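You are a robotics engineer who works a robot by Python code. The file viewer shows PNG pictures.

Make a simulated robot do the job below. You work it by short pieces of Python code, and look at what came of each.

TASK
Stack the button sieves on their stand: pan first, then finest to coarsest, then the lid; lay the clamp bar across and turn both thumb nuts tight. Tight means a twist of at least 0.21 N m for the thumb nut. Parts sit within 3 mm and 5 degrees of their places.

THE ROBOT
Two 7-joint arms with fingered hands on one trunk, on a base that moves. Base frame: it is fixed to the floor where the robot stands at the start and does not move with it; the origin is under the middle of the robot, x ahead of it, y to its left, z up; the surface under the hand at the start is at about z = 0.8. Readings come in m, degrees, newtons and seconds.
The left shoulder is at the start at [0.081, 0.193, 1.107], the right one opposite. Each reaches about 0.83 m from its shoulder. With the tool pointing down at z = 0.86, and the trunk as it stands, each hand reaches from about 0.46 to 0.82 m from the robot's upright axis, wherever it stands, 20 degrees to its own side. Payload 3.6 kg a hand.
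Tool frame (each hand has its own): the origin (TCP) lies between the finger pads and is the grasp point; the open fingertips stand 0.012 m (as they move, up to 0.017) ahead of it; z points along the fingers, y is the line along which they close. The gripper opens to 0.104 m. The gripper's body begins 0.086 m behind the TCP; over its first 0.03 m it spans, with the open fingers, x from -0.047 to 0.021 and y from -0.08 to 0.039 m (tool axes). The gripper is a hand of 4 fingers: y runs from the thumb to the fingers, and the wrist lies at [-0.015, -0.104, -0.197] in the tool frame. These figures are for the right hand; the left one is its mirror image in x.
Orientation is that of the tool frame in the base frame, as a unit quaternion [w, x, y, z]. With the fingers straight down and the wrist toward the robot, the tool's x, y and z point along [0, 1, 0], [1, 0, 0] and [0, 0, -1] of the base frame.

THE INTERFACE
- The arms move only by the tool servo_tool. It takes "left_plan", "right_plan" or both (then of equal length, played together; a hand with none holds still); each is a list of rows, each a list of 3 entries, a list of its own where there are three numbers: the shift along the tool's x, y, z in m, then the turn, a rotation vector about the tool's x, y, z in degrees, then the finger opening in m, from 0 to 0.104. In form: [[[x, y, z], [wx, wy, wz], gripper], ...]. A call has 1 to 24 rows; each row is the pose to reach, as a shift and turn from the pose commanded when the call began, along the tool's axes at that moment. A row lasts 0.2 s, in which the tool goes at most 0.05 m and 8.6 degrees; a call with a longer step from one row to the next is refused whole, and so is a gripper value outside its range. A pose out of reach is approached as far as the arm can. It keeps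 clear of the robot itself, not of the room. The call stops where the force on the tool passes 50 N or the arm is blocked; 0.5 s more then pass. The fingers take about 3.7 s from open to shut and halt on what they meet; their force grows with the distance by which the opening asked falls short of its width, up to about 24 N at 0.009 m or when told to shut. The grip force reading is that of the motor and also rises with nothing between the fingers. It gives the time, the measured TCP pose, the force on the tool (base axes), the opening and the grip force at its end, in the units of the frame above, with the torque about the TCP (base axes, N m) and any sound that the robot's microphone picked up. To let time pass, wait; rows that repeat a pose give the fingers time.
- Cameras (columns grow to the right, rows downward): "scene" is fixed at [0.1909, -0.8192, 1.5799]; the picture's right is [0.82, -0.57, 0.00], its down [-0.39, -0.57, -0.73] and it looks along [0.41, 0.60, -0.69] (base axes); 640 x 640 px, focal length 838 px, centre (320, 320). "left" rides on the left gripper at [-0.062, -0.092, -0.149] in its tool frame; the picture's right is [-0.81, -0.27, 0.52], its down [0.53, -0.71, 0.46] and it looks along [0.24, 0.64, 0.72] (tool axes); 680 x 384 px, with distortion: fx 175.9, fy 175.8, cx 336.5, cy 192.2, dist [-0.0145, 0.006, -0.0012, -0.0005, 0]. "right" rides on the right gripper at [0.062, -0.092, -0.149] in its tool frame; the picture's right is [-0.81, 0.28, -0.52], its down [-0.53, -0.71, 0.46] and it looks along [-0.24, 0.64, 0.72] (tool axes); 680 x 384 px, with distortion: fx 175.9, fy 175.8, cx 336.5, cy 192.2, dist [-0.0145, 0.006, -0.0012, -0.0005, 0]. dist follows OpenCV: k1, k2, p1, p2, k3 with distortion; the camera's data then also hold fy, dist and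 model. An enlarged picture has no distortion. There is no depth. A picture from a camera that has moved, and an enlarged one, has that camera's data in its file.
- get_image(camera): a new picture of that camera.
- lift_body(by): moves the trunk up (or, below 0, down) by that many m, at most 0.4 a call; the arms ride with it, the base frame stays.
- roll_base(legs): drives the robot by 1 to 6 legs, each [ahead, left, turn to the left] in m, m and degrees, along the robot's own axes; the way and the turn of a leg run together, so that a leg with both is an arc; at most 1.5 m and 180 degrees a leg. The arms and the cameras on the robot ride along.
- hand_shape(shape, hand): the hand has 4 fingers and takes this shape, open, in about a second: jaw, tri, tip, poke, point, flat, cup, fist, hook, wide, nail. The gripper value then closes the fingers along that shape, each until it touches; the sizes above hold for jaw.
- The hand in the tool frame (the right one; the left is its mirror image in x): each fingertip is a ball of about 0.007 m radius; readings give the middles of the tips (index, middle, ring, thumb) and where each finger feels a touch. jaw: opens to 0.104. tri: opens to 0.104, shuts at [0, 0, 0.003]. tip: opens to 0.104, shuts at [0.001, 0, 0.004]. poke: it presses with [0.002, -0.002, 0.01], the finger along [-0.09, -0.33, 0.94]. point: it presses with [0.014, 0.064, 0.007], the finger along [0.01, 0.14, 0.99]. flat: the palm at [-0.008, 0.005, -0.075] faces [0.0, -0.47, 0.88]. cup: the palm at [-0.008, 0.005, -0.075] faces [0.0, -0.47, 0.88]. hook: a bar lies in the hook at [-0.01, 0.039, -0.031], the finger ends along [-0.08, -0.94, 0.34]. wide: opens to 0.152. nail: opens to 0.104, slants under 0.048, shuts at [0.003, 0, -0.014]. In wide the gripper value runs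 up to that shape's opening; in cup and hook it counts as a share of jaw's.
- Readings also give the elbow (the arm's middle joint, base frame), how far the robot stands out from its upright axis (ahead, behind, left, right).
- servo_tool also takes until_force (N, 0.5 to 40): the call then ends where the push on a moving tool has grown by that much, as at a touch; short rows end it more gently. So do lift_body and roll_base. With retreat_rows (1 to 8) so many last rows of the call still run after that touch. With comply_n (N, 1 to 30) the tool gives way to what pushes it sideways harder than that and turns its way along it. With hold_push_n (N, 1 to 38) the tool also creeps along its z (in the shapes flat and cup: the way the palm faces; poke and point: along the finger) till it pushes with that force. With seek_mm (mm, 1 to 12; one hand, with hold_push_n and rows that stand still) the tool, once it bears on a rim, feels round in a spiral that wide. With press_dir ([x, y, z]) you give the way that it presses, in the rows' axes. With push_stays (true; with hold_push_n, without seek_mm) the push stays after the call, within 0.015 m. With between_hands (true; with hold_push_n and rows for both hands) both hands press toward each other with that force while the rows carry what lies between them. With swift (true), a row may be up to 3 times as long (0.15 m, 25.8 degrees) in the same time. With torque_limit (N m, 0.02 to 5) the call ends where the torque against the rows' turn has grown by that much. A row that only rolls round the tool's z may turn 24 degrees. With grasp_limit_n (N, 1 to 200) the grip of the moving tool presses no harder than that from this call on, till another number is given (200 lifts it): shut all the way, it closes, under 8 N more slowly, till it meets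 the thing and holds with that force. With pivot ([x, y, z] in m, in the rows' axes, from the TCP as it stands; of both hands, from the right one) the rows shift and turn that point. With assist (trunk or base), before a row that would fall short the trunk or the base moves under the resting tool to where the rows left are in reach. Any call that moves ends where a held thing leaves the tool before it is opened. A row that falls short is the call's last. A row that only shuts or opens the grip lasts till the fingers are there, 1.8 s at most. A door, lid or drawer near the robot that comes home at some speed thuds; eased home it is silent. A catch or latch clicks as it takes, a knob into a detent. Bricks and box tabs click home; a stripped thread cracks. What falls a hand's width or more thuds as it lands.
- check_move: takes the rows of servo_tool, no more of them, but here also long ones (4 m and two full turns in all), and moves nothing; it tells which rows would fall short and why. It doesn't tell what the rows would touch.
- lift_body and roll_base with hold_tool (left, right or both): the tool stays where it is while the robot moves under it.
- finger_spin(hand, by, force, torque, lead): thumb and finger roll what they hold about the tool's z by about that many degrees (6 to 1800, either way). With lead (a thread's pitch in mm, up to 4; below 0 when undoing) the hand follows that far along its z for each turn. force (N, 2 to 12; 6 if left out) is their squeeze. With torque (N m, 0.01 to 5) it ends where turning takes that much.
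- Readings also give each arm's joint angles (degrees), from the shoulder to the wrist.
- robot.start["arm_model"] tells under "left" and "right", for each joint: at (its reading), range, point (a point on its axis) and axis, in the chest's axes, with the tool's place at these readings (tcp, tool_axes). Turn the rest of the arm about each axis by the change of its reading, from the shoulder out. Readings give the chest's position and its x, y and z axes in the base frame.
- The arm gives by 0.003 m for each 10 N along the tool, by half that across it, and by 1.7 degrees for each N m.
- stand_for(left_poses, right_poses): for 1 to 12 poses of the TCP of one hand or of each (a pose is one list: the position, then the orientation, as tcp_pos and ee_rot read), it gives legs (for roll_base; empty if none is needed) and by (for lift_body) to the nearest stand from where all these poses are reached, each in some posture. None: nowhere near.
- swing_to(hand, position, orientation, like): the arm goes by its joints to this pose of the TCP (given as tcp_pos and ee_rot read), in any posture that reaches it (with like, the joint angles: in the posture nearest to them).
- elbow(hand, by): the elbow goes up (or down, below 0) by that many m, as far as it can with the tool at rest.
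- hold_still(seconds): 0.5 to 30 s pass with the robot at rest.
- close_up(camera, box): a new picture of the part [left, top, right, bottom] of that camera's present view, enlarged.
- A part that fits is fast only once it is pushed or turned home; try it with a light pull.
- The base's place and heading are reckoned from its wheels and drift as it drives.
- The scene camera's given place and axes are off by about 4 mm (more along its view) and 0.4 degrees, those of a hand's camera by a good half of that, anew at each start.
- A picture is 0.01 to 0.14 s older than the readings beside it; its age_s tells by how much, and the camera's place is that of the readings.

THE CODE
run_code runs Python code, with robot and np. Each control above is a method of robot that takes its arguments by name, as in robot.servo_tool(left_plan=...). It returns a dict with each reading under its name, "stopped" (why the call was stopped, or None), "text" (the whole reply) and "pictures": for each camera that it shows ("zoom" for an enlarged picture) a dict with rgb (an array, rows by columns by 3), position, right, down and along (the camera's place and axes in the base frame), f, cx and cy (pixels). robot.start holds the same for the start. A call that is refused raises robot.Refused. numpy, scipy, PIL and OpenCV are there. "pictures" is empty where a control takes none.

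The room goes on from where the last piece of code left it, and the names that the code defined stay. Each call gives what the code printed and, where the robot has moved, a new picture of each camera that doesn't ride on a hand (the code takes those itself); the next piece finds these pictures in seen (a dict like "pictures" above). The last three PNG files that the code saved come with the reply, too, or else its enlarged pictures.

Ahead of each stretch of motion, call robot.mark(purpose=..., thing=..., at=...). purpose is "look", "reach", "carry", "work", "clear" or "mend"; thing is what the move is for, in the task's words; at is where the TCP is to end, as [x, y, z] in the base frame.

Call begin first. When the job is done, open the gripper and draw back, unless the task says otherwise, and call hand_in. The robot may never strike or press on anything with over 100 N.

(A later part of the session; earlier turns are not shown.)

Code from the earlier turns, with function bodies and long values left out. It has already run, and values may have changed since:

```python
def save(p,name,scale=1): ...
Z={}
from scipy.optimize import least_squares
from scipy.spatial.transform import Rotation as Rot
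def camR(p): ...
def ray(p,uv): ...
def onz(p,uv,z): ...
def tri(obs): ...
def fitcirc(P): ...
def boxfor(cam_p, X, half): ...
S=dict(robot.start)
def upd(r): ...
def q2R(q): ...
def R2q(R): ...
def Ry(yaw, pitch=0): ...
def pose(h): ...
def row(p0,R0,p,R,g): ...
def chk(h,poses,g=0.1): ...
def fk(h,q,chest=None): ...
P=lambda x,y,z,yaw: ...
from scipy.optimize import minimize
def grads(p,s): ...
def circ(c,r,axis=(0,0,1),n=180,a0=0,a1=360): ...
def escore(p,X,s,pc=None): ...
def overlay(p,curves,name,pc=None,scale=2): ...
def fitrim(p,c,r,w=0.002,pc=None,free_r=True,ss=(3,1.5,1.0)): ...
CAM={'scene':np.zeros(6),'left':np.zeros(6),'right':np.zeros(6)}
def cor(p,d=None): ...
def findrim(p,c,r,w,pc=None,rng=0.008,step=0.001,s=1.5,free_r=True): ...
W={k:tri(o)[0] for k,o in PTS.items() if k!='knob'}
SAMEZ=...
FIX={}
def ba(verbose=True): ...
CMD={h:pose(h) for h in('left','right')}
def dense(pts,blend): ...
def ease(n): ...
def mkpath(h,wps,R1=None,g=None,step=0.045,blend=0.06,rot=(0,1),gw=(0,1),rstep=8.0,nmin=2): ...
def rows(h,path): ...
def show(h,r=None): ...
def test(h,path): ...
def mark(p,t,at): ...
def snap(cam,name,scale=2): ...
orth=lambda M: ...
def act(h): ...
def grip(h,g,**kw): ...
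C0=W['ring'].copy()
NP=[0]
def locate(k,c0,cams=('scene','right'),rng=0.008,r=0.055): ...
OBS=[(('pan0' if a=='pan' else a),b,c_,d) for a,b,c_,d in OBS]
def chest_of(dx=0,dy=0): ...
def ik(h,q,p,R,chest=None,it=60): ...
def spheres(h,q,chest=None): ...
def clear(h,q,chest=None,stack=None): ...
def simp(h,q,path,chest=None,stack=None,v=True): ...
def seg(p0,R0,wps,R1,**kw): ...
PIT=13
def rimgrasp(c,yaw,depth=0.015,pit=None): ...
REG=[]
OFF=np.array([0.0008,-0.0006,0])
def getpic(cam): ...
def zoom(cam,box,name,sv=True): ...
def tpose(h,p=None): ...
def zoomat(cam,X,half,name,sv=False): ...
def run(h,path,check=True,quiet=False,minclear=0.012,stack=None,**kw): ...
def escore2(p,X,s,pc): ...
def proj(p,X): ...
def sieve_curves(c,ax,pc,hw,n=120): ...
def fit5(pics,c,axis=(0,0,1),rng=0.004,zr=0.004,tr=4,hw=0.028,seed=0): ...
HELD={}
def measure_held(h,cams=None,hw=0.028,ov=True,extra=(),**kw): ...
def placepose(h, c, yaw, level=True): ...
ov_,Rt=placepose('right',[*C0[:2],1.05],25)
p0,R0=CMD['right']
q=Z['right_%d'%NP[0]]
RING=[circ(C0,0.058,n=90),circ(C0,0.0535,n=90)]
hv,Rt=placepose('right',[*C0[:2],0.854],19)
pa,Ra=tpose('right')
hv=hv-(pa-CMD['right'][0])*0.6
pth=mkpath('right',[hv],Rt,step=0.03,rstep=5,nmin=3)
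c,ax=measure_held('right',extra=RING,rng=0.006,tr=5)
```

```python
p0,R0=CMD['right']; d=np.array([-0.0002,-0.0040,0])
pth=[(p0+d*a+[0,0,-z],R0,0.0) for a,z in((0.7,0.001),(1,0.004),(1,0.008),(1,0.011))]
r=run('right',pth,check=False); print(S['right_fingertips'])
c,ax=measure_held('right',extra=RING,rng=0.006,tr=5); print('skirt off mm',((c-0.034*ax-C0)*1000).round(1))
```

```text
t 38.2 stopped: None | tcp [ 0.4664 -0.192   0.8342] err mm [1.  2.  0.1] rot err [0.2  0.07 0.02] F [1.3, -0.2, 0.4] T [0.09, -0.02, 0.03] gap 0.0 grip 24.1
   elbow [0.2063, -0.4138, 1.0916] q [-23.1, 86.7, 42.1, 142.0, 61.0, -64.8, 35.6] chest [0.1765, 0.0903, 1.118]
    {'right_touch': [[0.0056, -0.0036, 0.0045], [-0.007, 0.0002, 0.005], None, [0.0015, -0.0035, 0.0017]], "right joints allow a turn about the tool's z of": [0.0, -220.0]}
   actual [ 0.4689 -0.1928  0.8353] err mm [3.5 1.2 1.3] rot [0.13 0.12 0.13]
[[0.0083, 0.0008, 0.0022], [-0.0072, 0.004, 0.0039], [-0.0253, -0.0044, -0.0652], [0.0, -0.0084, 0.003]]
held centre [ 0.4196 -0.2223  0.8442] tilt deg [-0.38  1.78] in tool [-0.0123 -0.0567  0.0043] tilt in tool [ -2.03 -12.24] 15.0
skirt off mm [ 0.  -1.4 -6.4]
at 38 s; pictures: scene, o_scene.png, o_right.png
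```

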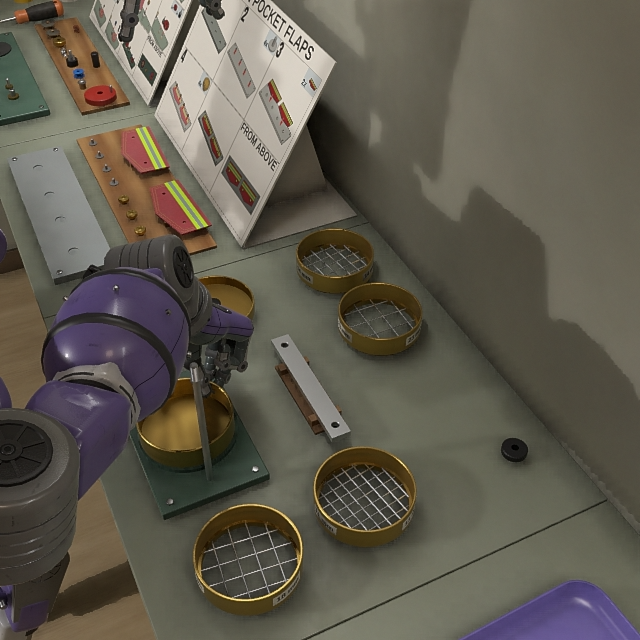

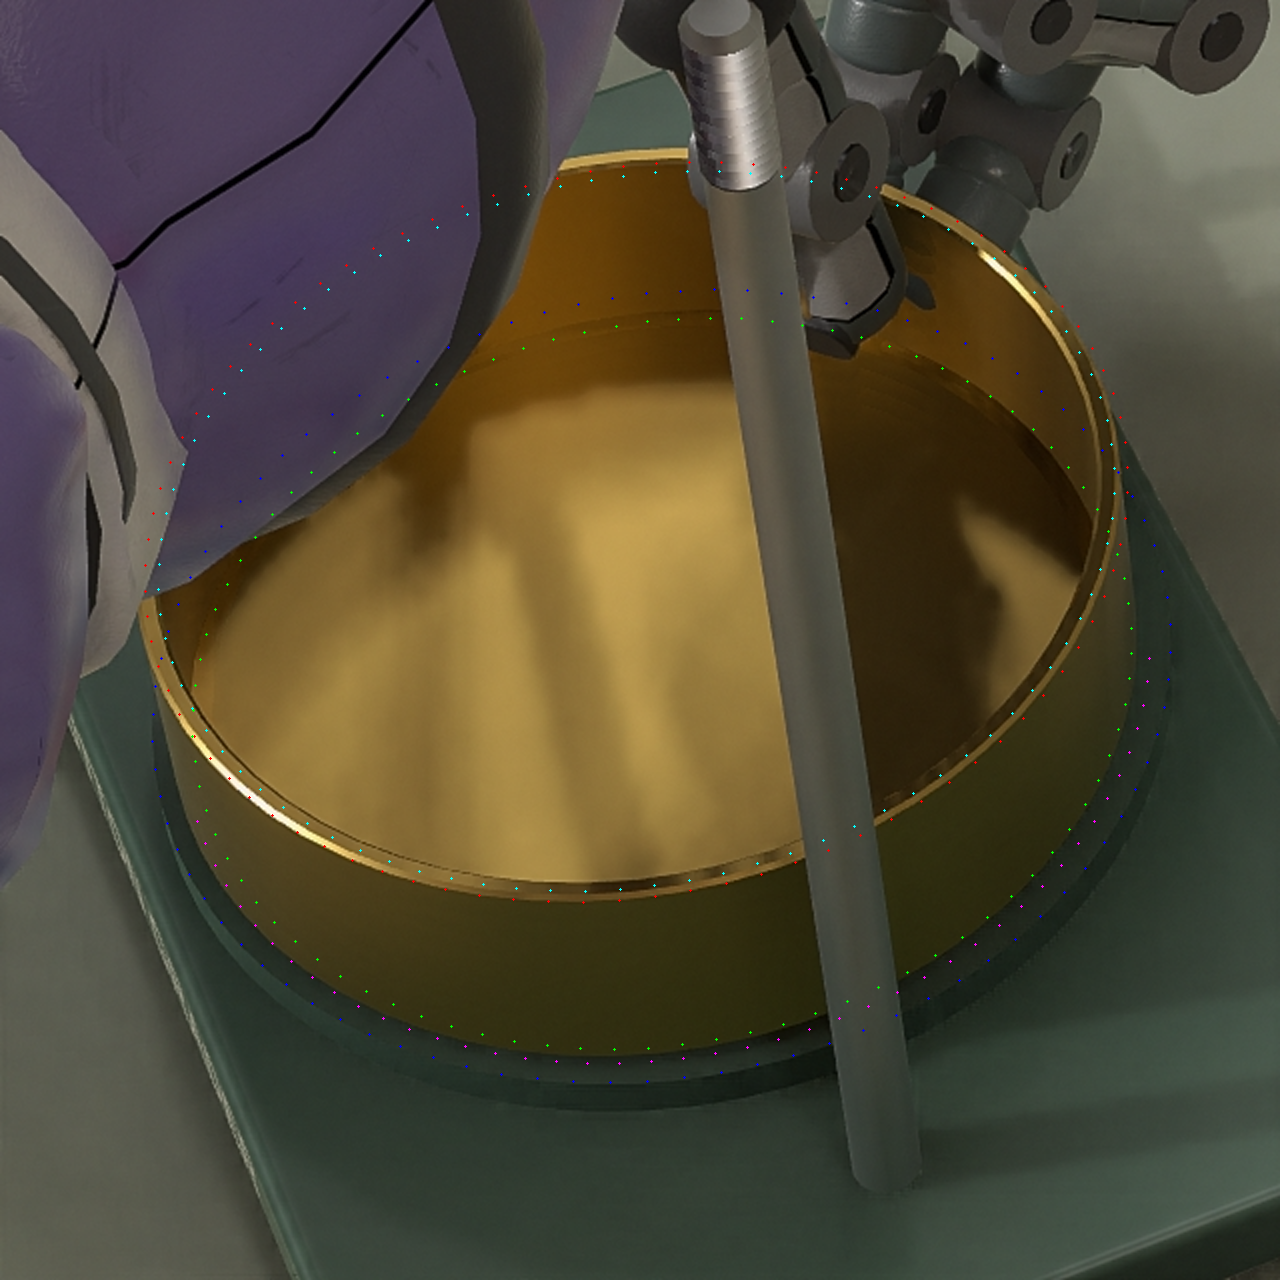

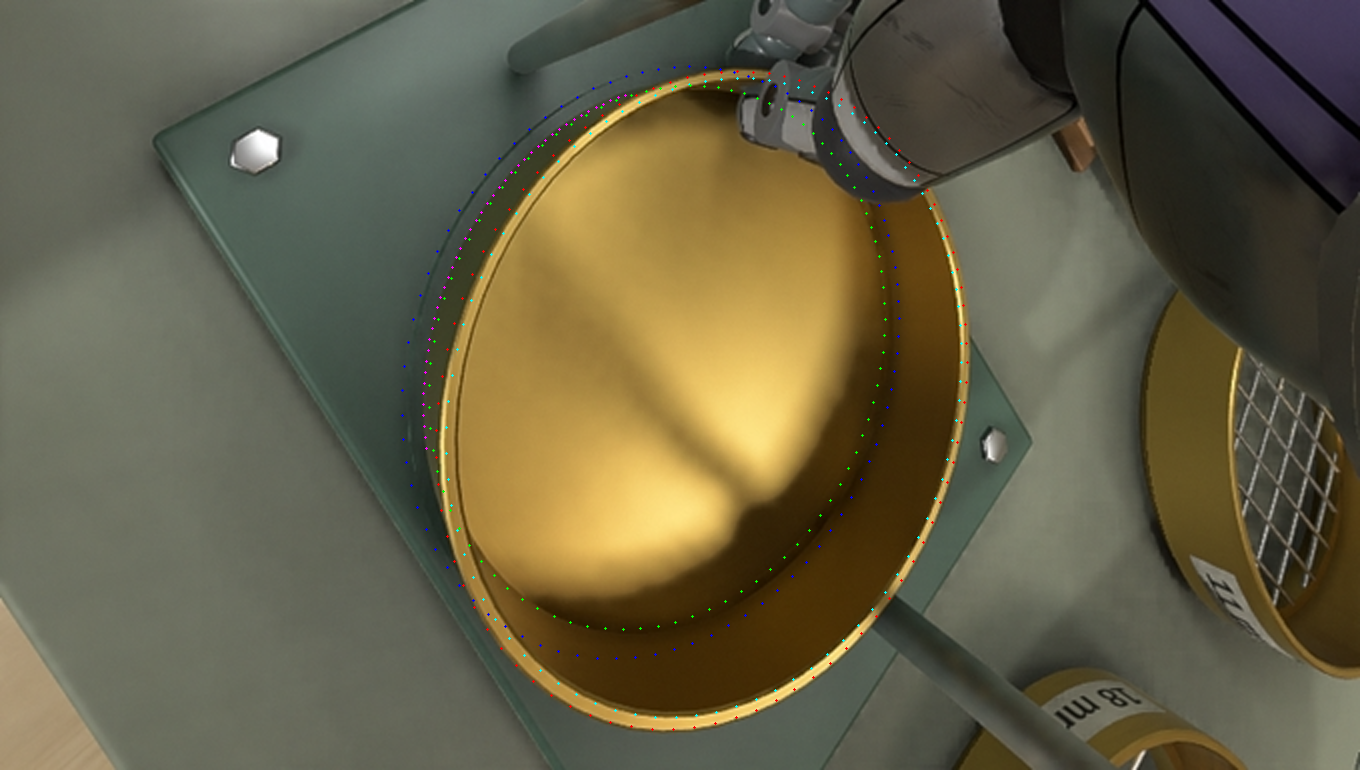

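```python
mark('clear','pan',CMD['right'][0]+[0,0,0.2])
r=grip('right',0.026); print(S['right_fingertips'])
def check_seat(z,cams=('scene','right'),hw=0.028):
    c0=np.array([*C0[:2],z]); NP[0]+=1; out=[]
    for cam in cams:
        q=zoomat(cam,c0,0.07,'%s_%d'%(cam,NP[0]))
        c,ax,sc=fit5([q],c0,rng=0.003,zr=0.003,tr=4,hw=hw)
        c2,ax2,sc2=fitlevel(q,c0,hw)
        print(cam,'free',((c-c0)*1000).round(1),np.degrees(ax[:2]).round(1),round(sc,2),'| level',((c2-c0)*1000).round(1),round(sc2,2)); out.append(c2)
        overlay(q,[X for X,_ in sieve_curves(c2,ax2,cor(q),hw,90)],'o_%s.png'%cam,pc=cor(q))
    return out
def fitlevel(q,c0,hw=0.028,rng=0.003):
    pc=cor(q); ax=np.array([0,0,1.])
    f=lambda x,s,n=120:-sum(w*escore2(q,X,s,pc) for X,w in sieve_curves(c0+np.r_[x,0]/1000,ax,pc,hw,n))
    g_=np.arange(-rng*1000,rng*1000+.1,0.5); x=np.array(min(((f(np.array([a,b]),1.5,60),a,b) for a in g_ for b in g_))[1:])
    o=minimize(f,x,args=(0.8,),method='Nelder-Mead',options=dict(initial_simplex=np.vstack([x,x+np.eye(2)*0.3]),xatol=0.02))
    return c0+np.r_[o.x,0]/1000,ax,-o.fun
o=check_seat(0.8448)
```

```text
t 39.7 stopped: None | tcp [ 0.4674 -0.1929  0.8344] err mm [2.  1.1 0.3] rot err [ 0.1   0.14 -0.04] F [0.5, -1.1, 0.4] T [-0.02, 0.0, 0.0] gap 0.0265 grip 0.0
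   elbow [0.2078, -0.4133, 1.0887] q [-23.2, 86.9, 42.0, 141.9, 60.9, -64.7, 35.8] chest [0.1763, 0.0904, 1.118]
    {'left_mean force': [0.13, 0.04, 0.05], 'right_mean force': [0.41, 0.01, 0.29], "right joints allow a turn about the tool's z of": [0.0, -220.0]}
   actual [ 0.4688 -0.1932  0.8351] err mm [3.5 0.8 1. ] rot [0.11 0.15 0.07]
[[0.0091, 0.0205, 0.0035], [-0.0091, 0.0198, 0.0046], [-0.0249, -0.0071, -0.0551], [-0.0004, -0.0207, 0.0027]]
scene free [-0.3  2.4 -2.2] [-0.5  0.4] 7.0 | level [-1.  1.  0.] 6.46
right free [ 0.7 -0.6 -0.9] [2.3 2.3] 9.01 | level [ 0.4 -1.7  0. ] 9.27
at 40 s; pictures: scene, o_scene.png, o_right.png
```

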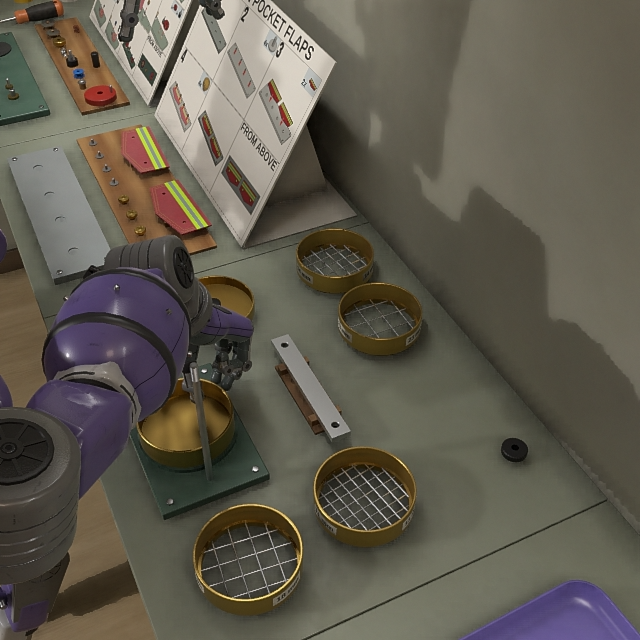

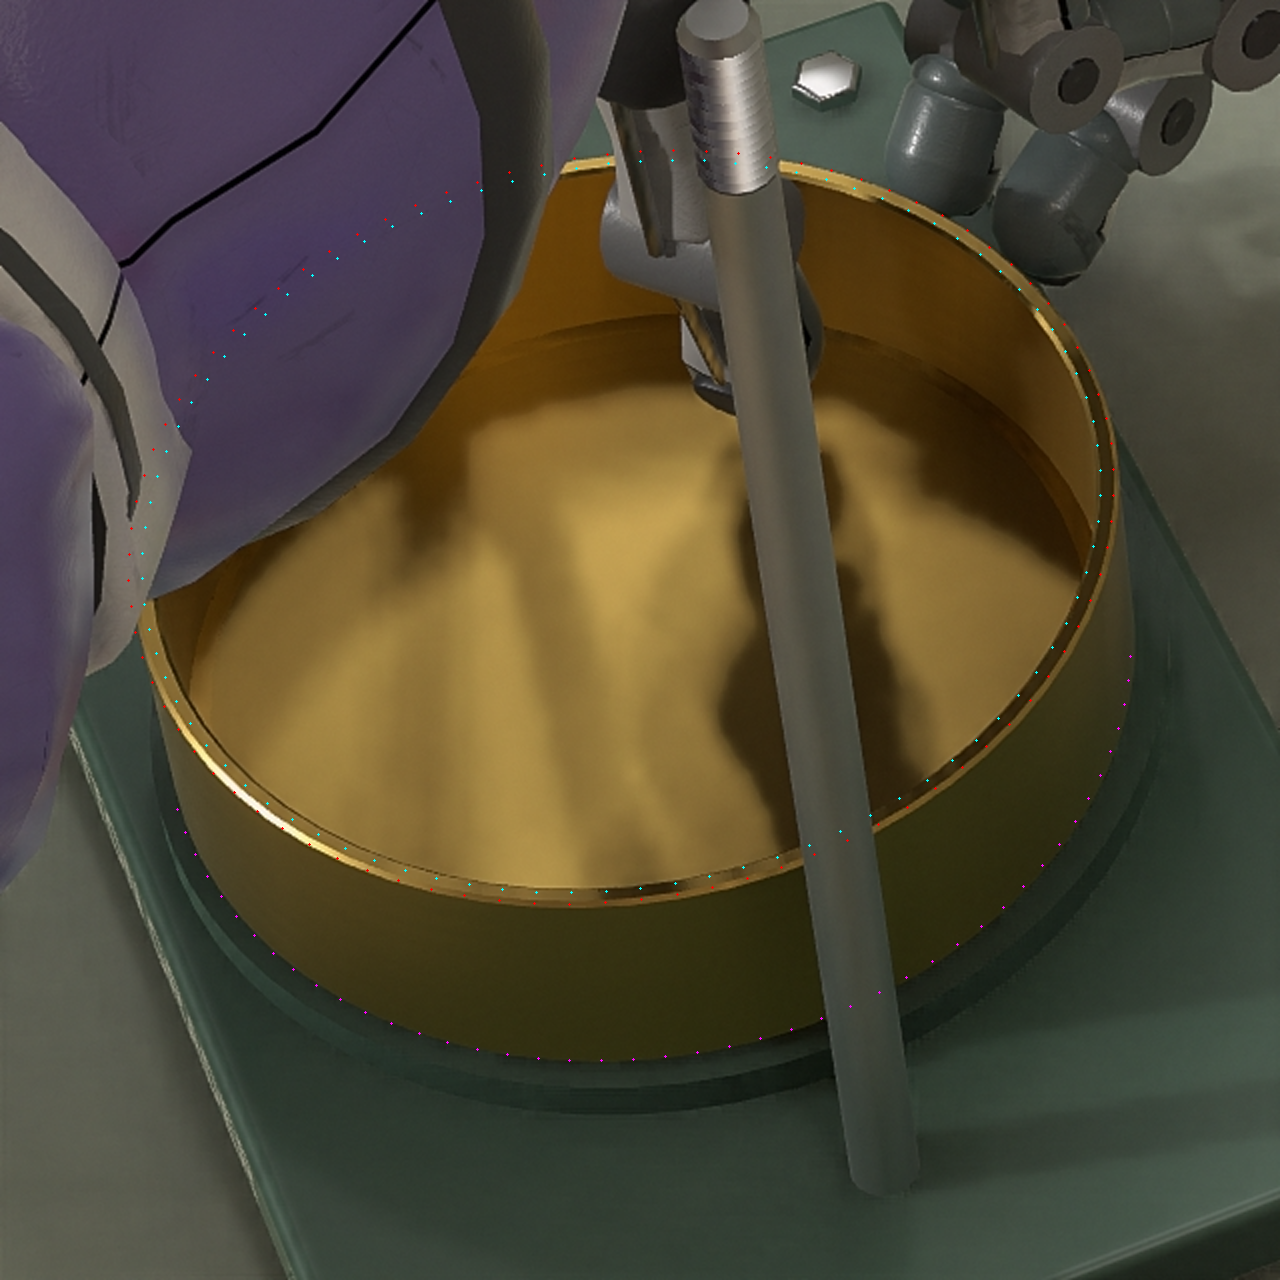

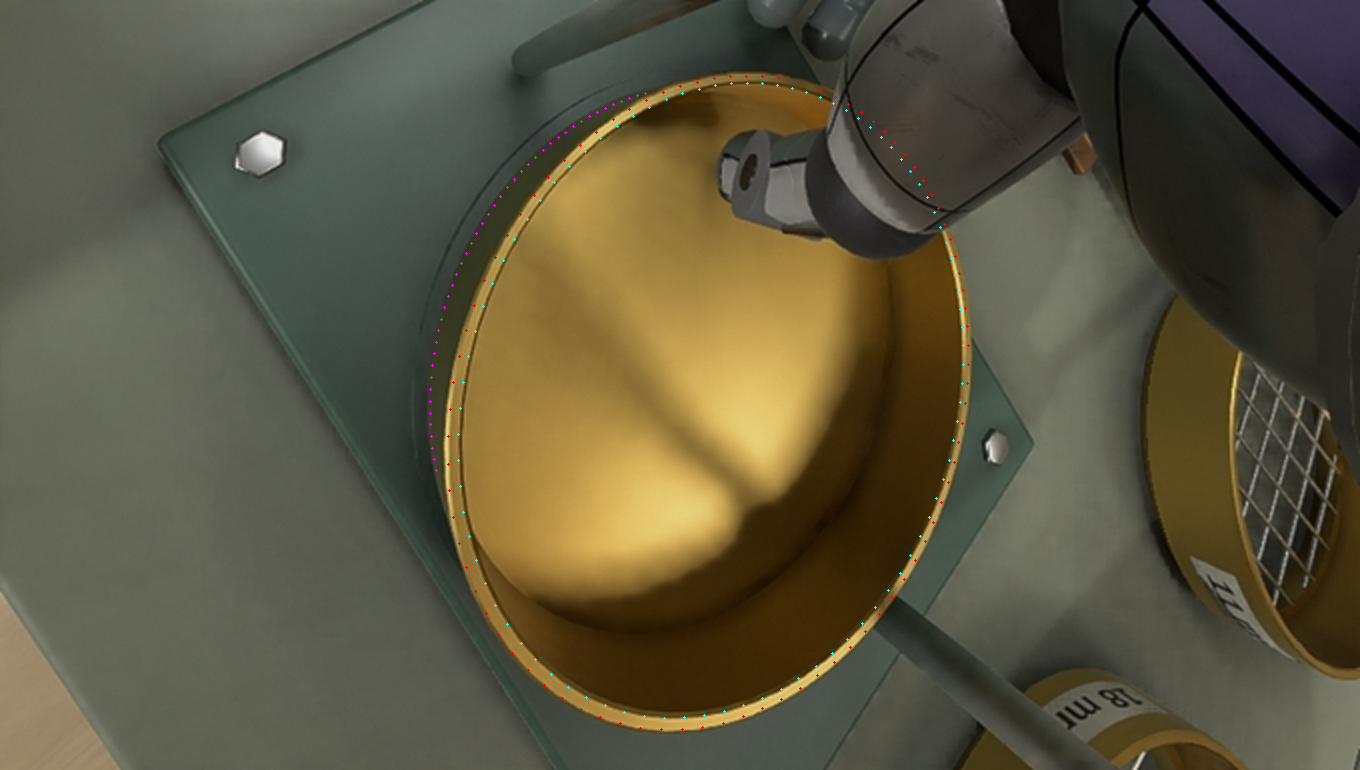

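```python
print([n for n in Z if n.startswith('right_')], NP)
n=NP[0]
EP={}  # picture name -> epoch
for k_,n_,cc in REG:
    if k_ in('s23','lid','s14','s11'): OBS.append((k_,n_,proj(cor(Z[n_]),cc)[0],1.5)); Z[n_]['position']=Z[n_]['position']+OFF; Z[n_]['ep']=1
W['pan3']=np.array([*C0[:2],0.8448]); W['pan1']=W['pan'].copy()
for cam,cc in zip(('scene','right'),o):
    OBS.append(('pan3','%s_%d'%(cam,n),proj(cor(Z['%s_%d'%(cam,n)]),cc)[0],1.2))
OBS+=[('pan1','scene_6',proj(cor(Z['scene_6']),[0.6788,-0.352,0.8338])[0],1.2),('pan1','right_7',proj(cor(Z['right_7']),[0.6789,-0.3516,0.8338])[0],1.2),('pan1','right_9',proj(cor(Z['right_9']),[0.6782,-0.3516,0.8338])[0],1.2)]
Z['right_9']['position']=Z['right_9']['position']+OFF; Z['right_9']['ep']=1
for k,m,uv in(('bolt_nl',n,(261,152.5)),('bolt_fr',n,(997,446)),('bolt_nl',n-4,(394,140)),('bolt_fl',n-4,(607,40)),('rodL_top',n-4,(555,63)),('bolt_nl',n-3,(320,119.5))):
    OBS.append((k,'right_%d'%m,np.array(uv)/2,1.0)); Z['right_%d'%m]['ep']=1
DR={1:np.zeros(3),2:np.zeros(3)}
def cor(p,d=None,dr=None):
    d=CAM[p['cam']] if d is None else d
    R=camR(p); pos=np.array(p['position'])
    if p.get('ep'):
        e=(dr or DR)[p['ep']]; Rz=Rot.from_rotvec([0,0,e[2]]).as_matrix(); pos=Rz@(pos-[0.5,-0.2,0])+[0.5+e[0],-0.2+e[1],0]; R=Rz@R
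    R2=R@Rot.from_rotvec(d[3:]).as_matrix()
    q={k:p[k] for k in('f','cx','cy','fy') if k in p}; q.update(position=pos+R@d[:3],right=R2[:,0],down=R2[:,1],along=R2[:,2],_R=R2); return q
def ba(verbose=True):
    keys=[k for k in W if any(o[0]==k for o in OBS)]; cams=['scene','left','right']
    x0=np.r_[np.concatenate([CAM[c] for c in cams]),DR[1],DR[2],np.concatenate([W[k] for k in keys])]
    def un(x): return {c:x[6*i:6*i+6] for i,c in enumerate(cams)},{1:x[18:21],2:x[21:24]},{k:x[24+3*i:27+3*i] for i,k in enumerate(keys)}
    def res(x):
        C,D,Pn=un(x); r=[]; pcs={n:cor(Z[n],C[Z[n]['cam']],D) for n in set(o[1] for o in OBS)}
        for k,n,uv,s in OBS:
            p=Z[n]; dist=np.linalg.norm(W[k]-p['position']); s2=np.hypot(s,p['f']*(0.0001 if p['cam']=='scene' else 0.0003)/dist)
            r+=list((proj(pcs[n],Pn[k])[0]-uv)/s2)
        r+=list(C['scene'][:3]/np.array([0.0025,0.0025,0.004]))+list(C['scene'][3:]/np.radians(0.25))
        for c in('left','right'): r+=list(C[c][:3]/0.0016)+list(C[c][3:]/np.radians(0.16))
        for e in(1,2): r+=list(D[e]/[0.003,0.003,0.004])
        for g in SAMEZ:
            for k in g[1:]: r.append((Pn[k][2]-Pn[g[0]][2])/0.0002)
        m=sum(Pn[k] for k in SAMEZ[1])/4
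        r+=list((m-Pn['ring'])[:2]/0.0003)+list((m-(Pn['rodR_top']+Pn['rodL_top'])/2)[:2]/0.0003)
        for k,(X,s) in FIX.items(): r+=list((Pn[k]-X)/s)
        return np.array(r)
    o=least_squares(res,x0,loss='soft_l1',f_scale=2,x_scale=1e-3)
    C,D,Pn=un(o.x); CAM.update(C); W.update(Pn); DR.update(D)
    cov=np.linalg.inv(o.jac.T@o.jac); sd=np.sqrt(np.diag(cov))
    if verbose:
        for c in cams: print(c,C[c][:3]*1000,np.degrees(C[c][3:]))
        print('drift',D)
        for i,k in enumerate(keys): print(k,W[k],(sd[24+3*i:27+3*i]*1000).round(1))
        rr=res(o.x)
        for i,ob in enumerate(OBS):
            if np.abs(rr[2*i:2*i+2]).max()>1.5: print('res',ob[0],ob[1],rr[2*i:2*i+2].round(1))
SAMEZ[0]+=['pan1','pan2']
ba()
```

```text
['right_1', 'right_3', 'right_4', 'right_5', 'right_7', 'right_8', 'right_9', 'right_10', 'right_14', 'right_15', 'right_16', 'right_17', 'right_18', 'right_19'] [19]
scene [-1.752  -2.4037  3.0991] [-0.1738  0.2563 -0.052 ]
left [ 0.1212 -1.0862  0.2932] [-0.0242  0.1611  0.0907]
right [ 0.056  -1.6193  0.2856] [ 0.3233  0.0242 -0.0335]
drift {1: array([-0.0003, -0.0003,  0.0008]), 2: array([-0.,  0., -0.])}
bolt_nl [ 0.3837 -0.1322  0.8139] [0.6 0.7 0.7]
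bolt_fl [ 0.4823 -0.1478  0.8139] [0.7 0.7 0.7]
bolt_fr [ 0.4565 -0.3117  0.8139] [0.6 0.6 0.7]
bolt_nr [ 0.3579 -0.2959  0.8139] [0.6 0.6 0.7]
rodR_top [ 0.4088 -0.2932  0.9954] [0.6 0.6 0.7]
rodL_top [ 0.4309 -0.1507  0.9954] [0.6 0.7 0.7]
holeL [ 0.5842 -0.1748  0.8235] [0.7 0.7 0.7]
holeR [ 0.5617 -0.317   0.8235] [0.6 0.6 0.7]
nutL [ 0.431  -0.0057  0.8134] [0.8 1.2 0.9]
nutR [ 0.7168 -0.4544  0.8134] [0.8 0.6 0.9]
s18 [ 0.3909 -0.4057  0.8339] [0.5 0.6 0.5]
s11 [ 0.5327 -0.4117  0.8339] [0.5 0.6 0.5]
s14 [ 0.7378 -0.0689  0.8339] [0.8 0.8 0.5]
s23 [ 0.7168 -0.2007  0.8339] [0.7 0.7 0.5]
lid [ 0.5498 -0.0518  0.8225] [0.7 0.9 0.8]
ring [ 0.42   -0.2219  0.8175] [0.6 0.6 0.8]
pan2 [ 0.7071 -0.3419  0.8338] [0.5 0.6 0.5]
pan0 [ 0.7089 -0.3427  0.8338] [0.6 0.6 0.5]
pan3 [ 0.4188 -0.2219  0.847 ] [0.6 0.7 0.8]
pan1 [ 0.6792 -0.3514  0.8338] [0.6 0.6 0.5]
res pan0 r2b [ 0.1 -1.9]
res bolt_nl right_16 [ 2.2 -0.4]
at 40 s; pictures: none, as the robot has not moved
```

```python
OFF=OFF+np.r_[DR[1][:2],0]; C0=W['ring'].copy(); TOP=W['pan3'].copy(); TOP[2]=0.846
PIT=16
p0,R0=CMD['right']; q0=np.array(S['right_joint angles'])
for up,yaw0,zh,yaw in (([0.50,-0.205,0.99],10,0.92,-10),([0.50,-0.205,1.02],10,0.94,-10),([0.53,-0.22,0.96],5,0.90,-10),([0.55,-0.24,0.95],0,0.89,-10)):
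    Ru=Ry(yaw0,PIT)
    qa=simp('right',q0,mkpath('right',[p0+[0,0,0.07],up],Ru,step=0.03,rot=(0.4,1)))
    g,R=rimgrasp(W['s11'],yaw,0.015); hv=np.r_[g[:2],zh]
    qb=simp('right',qa,seg(up,Ru,[hv],R))
    qb=np.array([qb[0]+180,180-qb[1],qb[2]-180,*qb[3:]])
    print(qa.round(),qb.round())
    for u in np.linspace(0,1,7):
        q=qa+(qb-qa)*u; p,Rr,pts,_=fk('right',q); print('     ',p.round(3),pts[3].round(3),round(clear('right',q),3))
```

```text
end [ 0.5   -0.205  0.99 ] q [ -8.  96.  60. 130.  94. -85.  35.] elbow [ 0.243 -0.41   1.14 ] min clear 0.02 max err 0.0001
   end [ 0.587 -0.421  0.92 ] q [-17.  96.  51.  87.  89. -71.  13.] elbow [ 0.25  -0.41   1.129] min clear 0.106 max err 0.0001
[ -8.  96.  60. 130.  94. -85.  35.] [ 163.   84. -129.   87.   89.  -71.   13.]
      [ 0.5   -0.205  0.99 ] [ 0.243 -0.41   1.14 ] 0.108
      [ 0.518 -0.246  0.983] [ 0.228 -0.412  1.135] 0.111
      [ 0.534 -0.281  0.968] [ 0.222 -0.414  1.123] 0.11
      [ 0.551 -0.308  0.949] [ 0.226 -0.414  1.112] 0.11
      [ 0.569 -0.334  0.931] [ 0.237 -0.413  1.108] 0.107
      [ 0.584 -0.369  0.92 ] [ 0.247 -0.411  1.114] 0.114
      [ 0.587 -0.421  0.92 ] [ 0.25  -0.41   1.129] 0.132
   end [ 0.5   -0.205  1.02 ] q [ -5.  98.  62. 127.  98. -88.  35.] elbow [ 0.248 -0.408  1.152] min clear 0.02 max err 0.0001
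   end [ 0.587 -0.421  0.94 ] q [-16.  96.  53.  87.  90. -74.  13.] elbow [ 0.251 -0.409  1.133] min clear 0.124 max err 0.0001
[ -5.  98.  62. 127.  98. -88.  35.] [ 164.   84. -127.   87.   90.  -74.   13.]
      [ 0.5   -0.205  1.02 ] [ 0.248 -0.408  1.152] 0.132
      [ 0.517 -0.251  1.014] [ 0.228 -0.411  1.146] 0.132
      [ 0.531 -0.289  0.997] [ 0.219 -0.414  1.131] 0.126
      [ 0.548 -0.317  0.975] [ 0.222 -0.414  1.117] 0.128
      [ 0.567 -0.34   0.954] [ 0.234 -0.413  1.111] 0.121
      [ 0.583 -0.371  0.941] [ 0.247 -0.411  1.117] 0.125
      [ 0.587 -0.421  0.94 ] [ 0.251 -0.409  1.133] 0.141
   end [ 0.53 -0.22  0.96] q [-12.  98.  56. 125.  88. -79.  37.] elbow [ 0.253 -0.408  1.143] min clear 0.02 max err 0.0001
   end [ 0.587 -0.421  0.9  ] q [-19.  96.  49.  87.  89. -68.  13.] elbow [ 0.25  -0.41   1.126] min clear 0.098 max err 0.0002
[-12.  98.  56. 125.  88. -79.  37.] [ 161.   84. -131.   87.   89.  -68.   13.]
      [ 0.53 -0.22  0.96] [ 0.253 -0.408  1.143] 0.107
      [ 0.538 -0.269  0.954] [ 0.233 -0.411  1.14 ] 0.106
      [ 0.545 -0.307  0.94 ] [ 0.221 -0.414  1.127] 0.107
      [ 0.555 -0.332  0.92 ] [ 0.222 -0.414  1.113] 0.102
      [ 0.569 -0.351  0.903] [ 0.233 -0.413  1.106] 0.099
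      [ 0.582 -0.377  0.895] [ 0.245 -0.411  1.111] 0.105
      [ 0.587 -0.421  0.9  ] [ 0.25  -0.41   1.126] 0.123
   end [ 0.55 -0.24  0.95] q [-13.  99.  54. 120.  86. -77.  38.] elbow [ 0.259 -0.407  1.144] min clear 0.02 max err 0.0001
   end [ 0.587 -0.421  0.89 ] q [-20.  96.  49.  87.  89. -66.  13.] elbow [ 0.251 -0.41   1.125] min clear 0.096 max err 0.0002
[-13.  99.  54. 120.  86. -77.  38.] [ 160.   84. -131.   87.   89.  -66.   13.]
      [ 0.55 -0.24  0.95] [ 0.259 -0.407  1.144] 0.103
      [ 0.551 -0.292  0.945] [ 0.235 -0.411  1.143] 0.109
      [ 0.551 -0.329  0.929] [ 0.221 -0.414  1.13 ] 0.107
      [ 0.556 -0.351  0.908] [ 0.22  -0.414  1.114] 0.102
      [ 0.568 -0.364  0.891] [ 0.231 -0.413  1.106] 0.098
      [ 0.581 -0.384  0.884] [ 0.244 -0.411  1.109] 0.102
      [ 0.587 -0.421  0.89 ] [ 0.251 -0.41   1.125] 0.119
at 40 s; pictures: none, as the robot has not moved
```

```python
up=np.array([0.53,-0.22,0.97]); Ru=Ry(5,PIT)
mark('clear','pan',up)
r=run('right',mkpath('right',[p0+[0,0,0.08],up],Ru,step=0.04,rot=(0.35,1)))
g,R=rimgrasp(W['s11'],-10,0.015); hv=np.r_[g[:2],0.91]
qb=simp('right',S['right_joint angles'],seg(up,Ru,[hv],R)); qb=np.array([qb[0]+180,180-qb[1],qb[2]-180,*qb[3:]]); qb[0]-=15; qb[2]+=15
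mark('reach','11 mm sieve',g)
r=upd(robot.swing_to(hand='right',position=[float(v) for v in hv-OFF],orientation=R2q(R),like=[float(v) for v in qb]))
CMD['right']=(hv,R); show('right',r); act('right')
o=locate('s11',W['s11'],rng=0.004)
o=check_seat(0.846,cams=('scene',))
```

```text
t 41.5 stopped: None | tcp [ 0.531  -0.2189  0.9706] err mm [1.  1.1 0.6] rot err [ 0.04 -0.06 -0.1 ] F [1.0, 1.3, -0.2] T [-0.03, 0.02, 0.01] gap 0.0268 grip 0.0
   elbow [0.2535, -0.4057, 1.1433] q [-17.4, 98.0, 63.5, 124.0, 89.4, -81.3, 37.2] chest [0.1743, 0.0911, 1.1156]
    {"right joints allow a turn about the tool's z of": [140.0, -190.0]}
   actual [ 0.5312 -0.2192  0.9694] err mm [ 1.2  0.8 -0.6] rot [ 0.05  0.04 -0.08]
   end [ 0.587 -0.421  0.91 ] q [-24.  96.  57.  87.  89. -70.  13.] elbow [ 0.25  -0.409  1.123] min clear 0.103 max err 0.0001
t 46.7 stopped: None | tcp [ 0.5862 -0.4213  0.9104] err mm [-0.8 -0.1  0.4] rot err [ 0.42 -0.04  0.19] F [-0.8, 1.4, 0.7] T [0.04, 0.01, 0.01] gap 0.0268 grip 0.0
   elbow [0.2517, -0.4106, 1.1009] q [101.0, 84.4, -63.0, 86.6, 83.6, -75.2, 12.2] chest [0.174, 0.0907, 1.1189]
   actual [ 0.5871 -0.4209  0.9107] err mm [0.1 0.3 0.7] rot [0.32 0.   0.31]
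s11 scene_20 [ 0.5327 -0.4125  0.8339] 5.9
s11 right_21 [ 0.5327 -0.4116  0.8339] 9.0
scene free [ 1.3 -1.9 -3. ] [ 1.9 -3.9] 3.23 | level [2.4 1.9 0. ] 2.81
at 47 s; pictures: scene, o_right.png, o_scene.png
```

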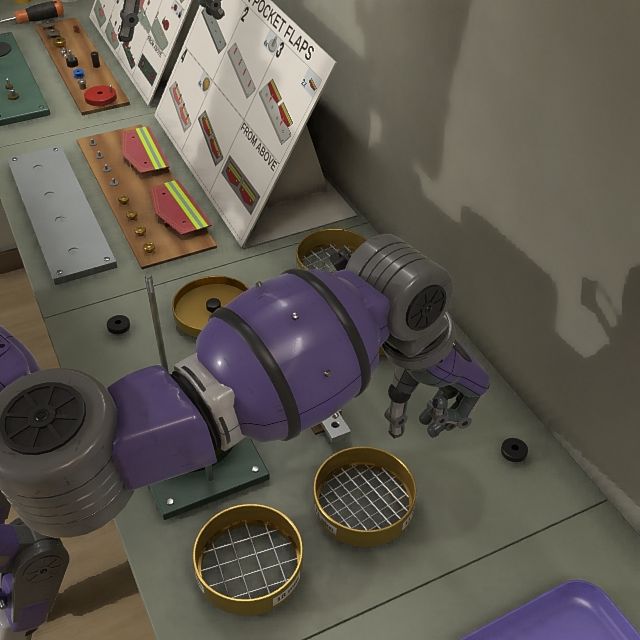

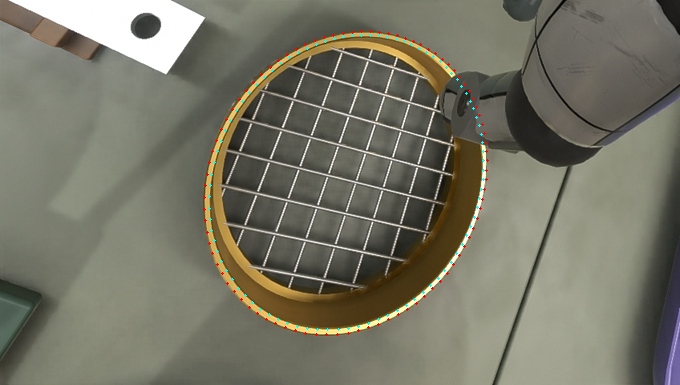

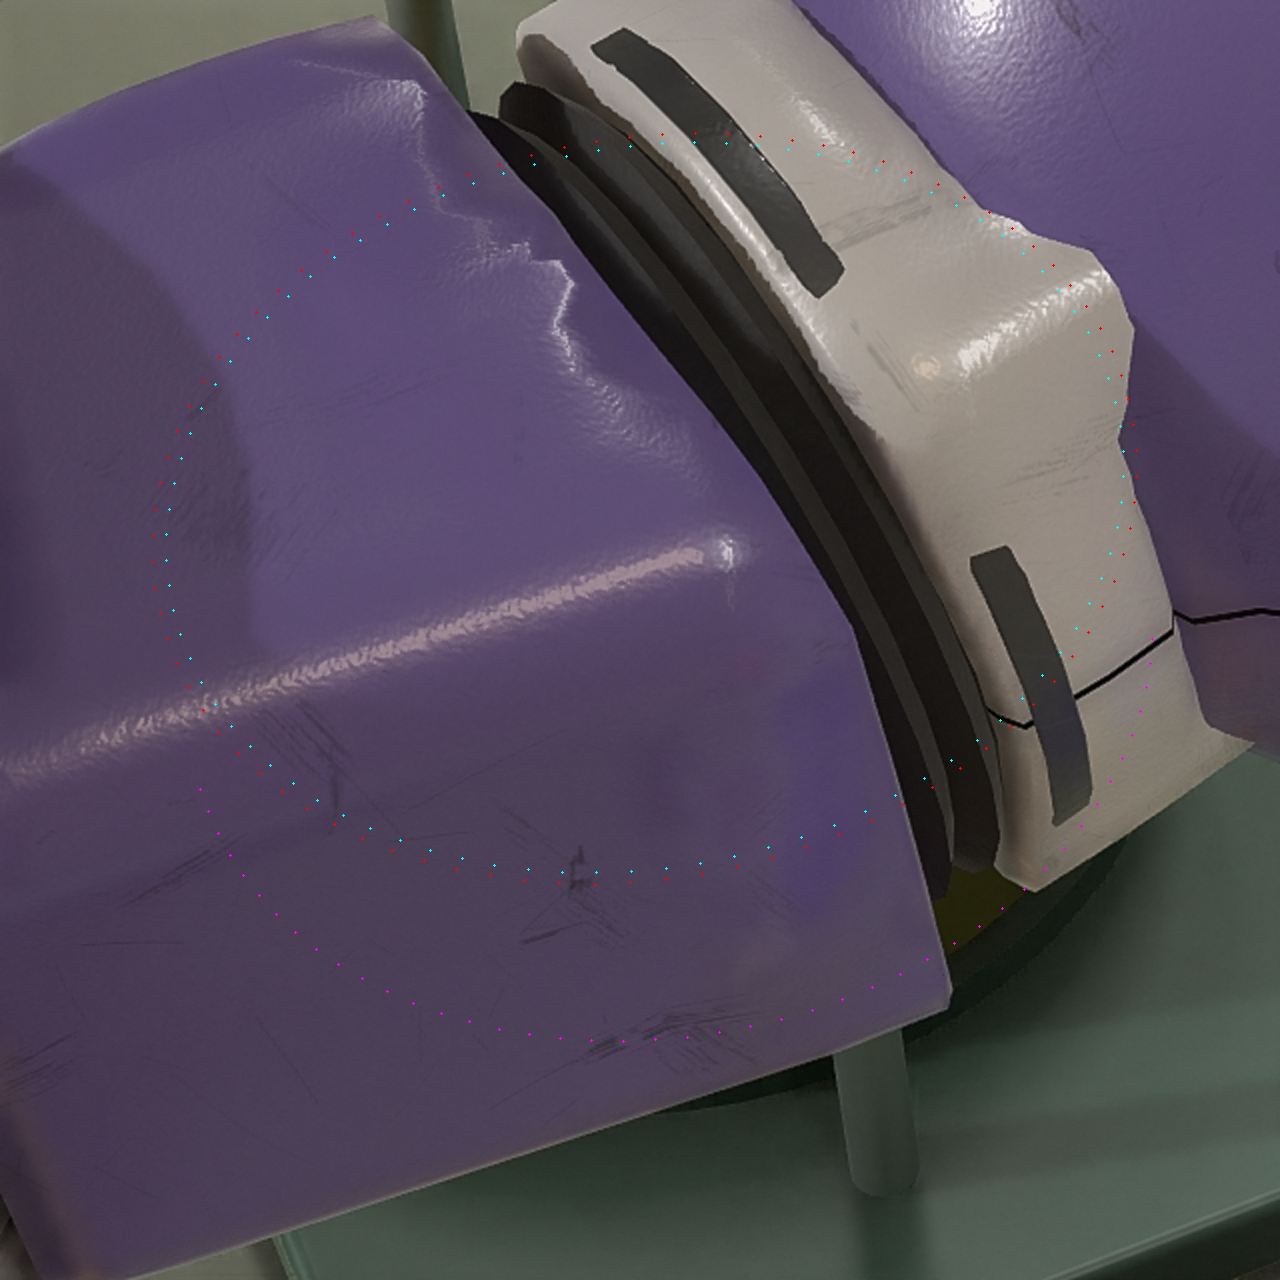

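```python
q=np.array(S['right_joint angles']); cur=CMD['right']
for i,(k,yaw,yp) in enumerate((('s11',-10,12),('s14',-55,-10),('s18',-10,0),('s23',-55,-15))):
    g,R=rimgrasp(W[k],yaw); t,Rt=rimgrasp([*C0[:2],0.874+0.028*i],yp); print('  ',k)
    wp=[g] if i==0 else [np.r_[cur[0][:2],1.0],np.r_[g[:2]*0.8+cur[0][:2]*0.2,0.96],g]
    q=simp('right',q,seg(*cur,wp,R,rot=(0.3,0.9)))
    q=simp('right',q,seg(g,R,[g+[0,0,0.06],np.r_[(g[:2]+t[:2])/2,1.04],np.r_[t[:2],1.04],t],Rt,rot=(0.1,0.6))); cur=(t,Rt)
def rimgrasp(c,yaw,depth=0.015,pit=None):
    R=Ry(yaw,PIT if pit is None else pit); a=np.radians(yaw)
    pinch=np.array(c)+0.054*np.array([np.cos(a),np.sin(a),0])-[0,0,depth]
    return pinch-R@np.array([0,-0.0015,0.003]),R
g,R=rimgrasp(W['s11'],-10,0.015)
r=run('right',mkpath('right',[g],R,step=0.025))
r=grip('right',0.0,grasp_limit_n=14); print(S['right_fingertips'])
HELD['right']=(R.T@(W['s11']-g),R.T@[0,0,1.])
c,ax=measure_held('right')
```

```text
s11
   end [ 0.587 -0.421  0.822] q [ 93.  83. -69.  85.  83. -61.  14.] elbow [ 0.254 -0.408  1.086] min clear 0.087 max err 0.0001
   end [ 0.474 -0.21   0.862] q [ 95.  93. -70. 137.  74. -67.  36.] elbow [ 0.208 -0.415  1.112] min clear 0.027 max err 0.0001
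   s14
   end [ 0.769 -0.114  0.822] q [106.  27. -72.  63.  51. -92.  87.] elbow [ 0.474 -0.218  1.036] min clear 0.013 max err 0.0001
   end [ 0.474 -0.231  0.89 ] q [ 97.  95. -66. 138.  73. -75.  56.] elbow [ 0.197 -0.415  1.12 ] min clear 0.016 max err 0.0001
   s18
   end [ 0.445 -0.415  0.822] q [ 99. 109. -87. 112.  84. -50.  16.] elbow [ 0.126 -0.406  1.139] min clear 0.031 max err 0.0001
   end [ 0.475 -0.222  0.918] q [ 97.  94. -59. 137.  81. -77.  45.] elbow [ 0.201 -0.415  1.121] min clear 0.033 max err 0.0002
   s23
   end [ 0.748 -0.246  0.822] q [101.  42. -64.  66.  51. -88.  75.] elbow [ 0.43 -0.29  1.03] min clear -0.027 max err 0.0001
   end [ 0.473 -0.236  0.946] q [100.  95. -55. 137.  82. -86.  58.] elbow [ 0.199 -0.415  1.124] min clear -0.025 max err 0.0001
t 48.2 stopped: None | tcp [ 0.5889 -0.4204  0.8218] err mm [0.8 1.  0.4] rot err [ 0.25 -0.04  0.14] F [0.4, -0.1, -0.4] T [0.0, 0.01, -0.01] gap 0.0268 grip 0.1
   elbow [0.2573, -0.4086, 1.0845] q [91.0, 83.0, -67.3, 85.0, 82.7, -60.9, 13.1] chest [0.174, 0.0907, 1.1189]
    {"right joints allow a turn about the tool's z of": [130.0, -70.0]}
   actual [ 0.588  -0.4213  0.8223] err mm [-0.2  0.2  0.9] rot [0.28 0.07 0.28]
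t 49.7 stopped: None | tcp [ 0.5886 -0.4205  0.8215] err mm [0.5 0.9 0.1] rot err [ 0.25 -0.04  0.14] F [1.0, 0.0, 0.6] T [0.01, -0.01, 0.0] gap 0.0 grip 13.9
   elbow [0.2521, -0.4075, 1.0861] q [91.0, 83.1, -67.3, 85.0, 82.7, -60.9, 13.1] chest [0.174, 0.0906, 1.1189]
    {'left_mean force': [-0.14, -0.11, 0.02], 'right_mean force': [0.11, -0.12, 0.12], 'right_touch': [[0.0075, -0.0003, 0.0051], [-0.0094, -0.0002, 0.0044], None, [-0.0001, -0.0028, 0.0015]], "right joints allow a turn about the tool's z of": [130.0, -70.0]}
   actual [ 0.5877 -0.4213  0.822 ] err mm [-0.5  0.2  0.6] rot [0.28 0.07 0.3 ]
[[0.009, 0.005, 0.0033], [-0.009, 0.0053, 0.0051], [-0.0254, -0.0057, -0.0564], [0.0006, -0.0081, 0.0029]]
held centre [ 0.5331 -0.412   0.8334] tilt deg [1.77 0.32] in tool [-0.     -0.0563  0.0045] tilt in tool [  0.88 -14.42] 15.1
at 50 s; pictures: scene, o_scene.png, o_right.png
```

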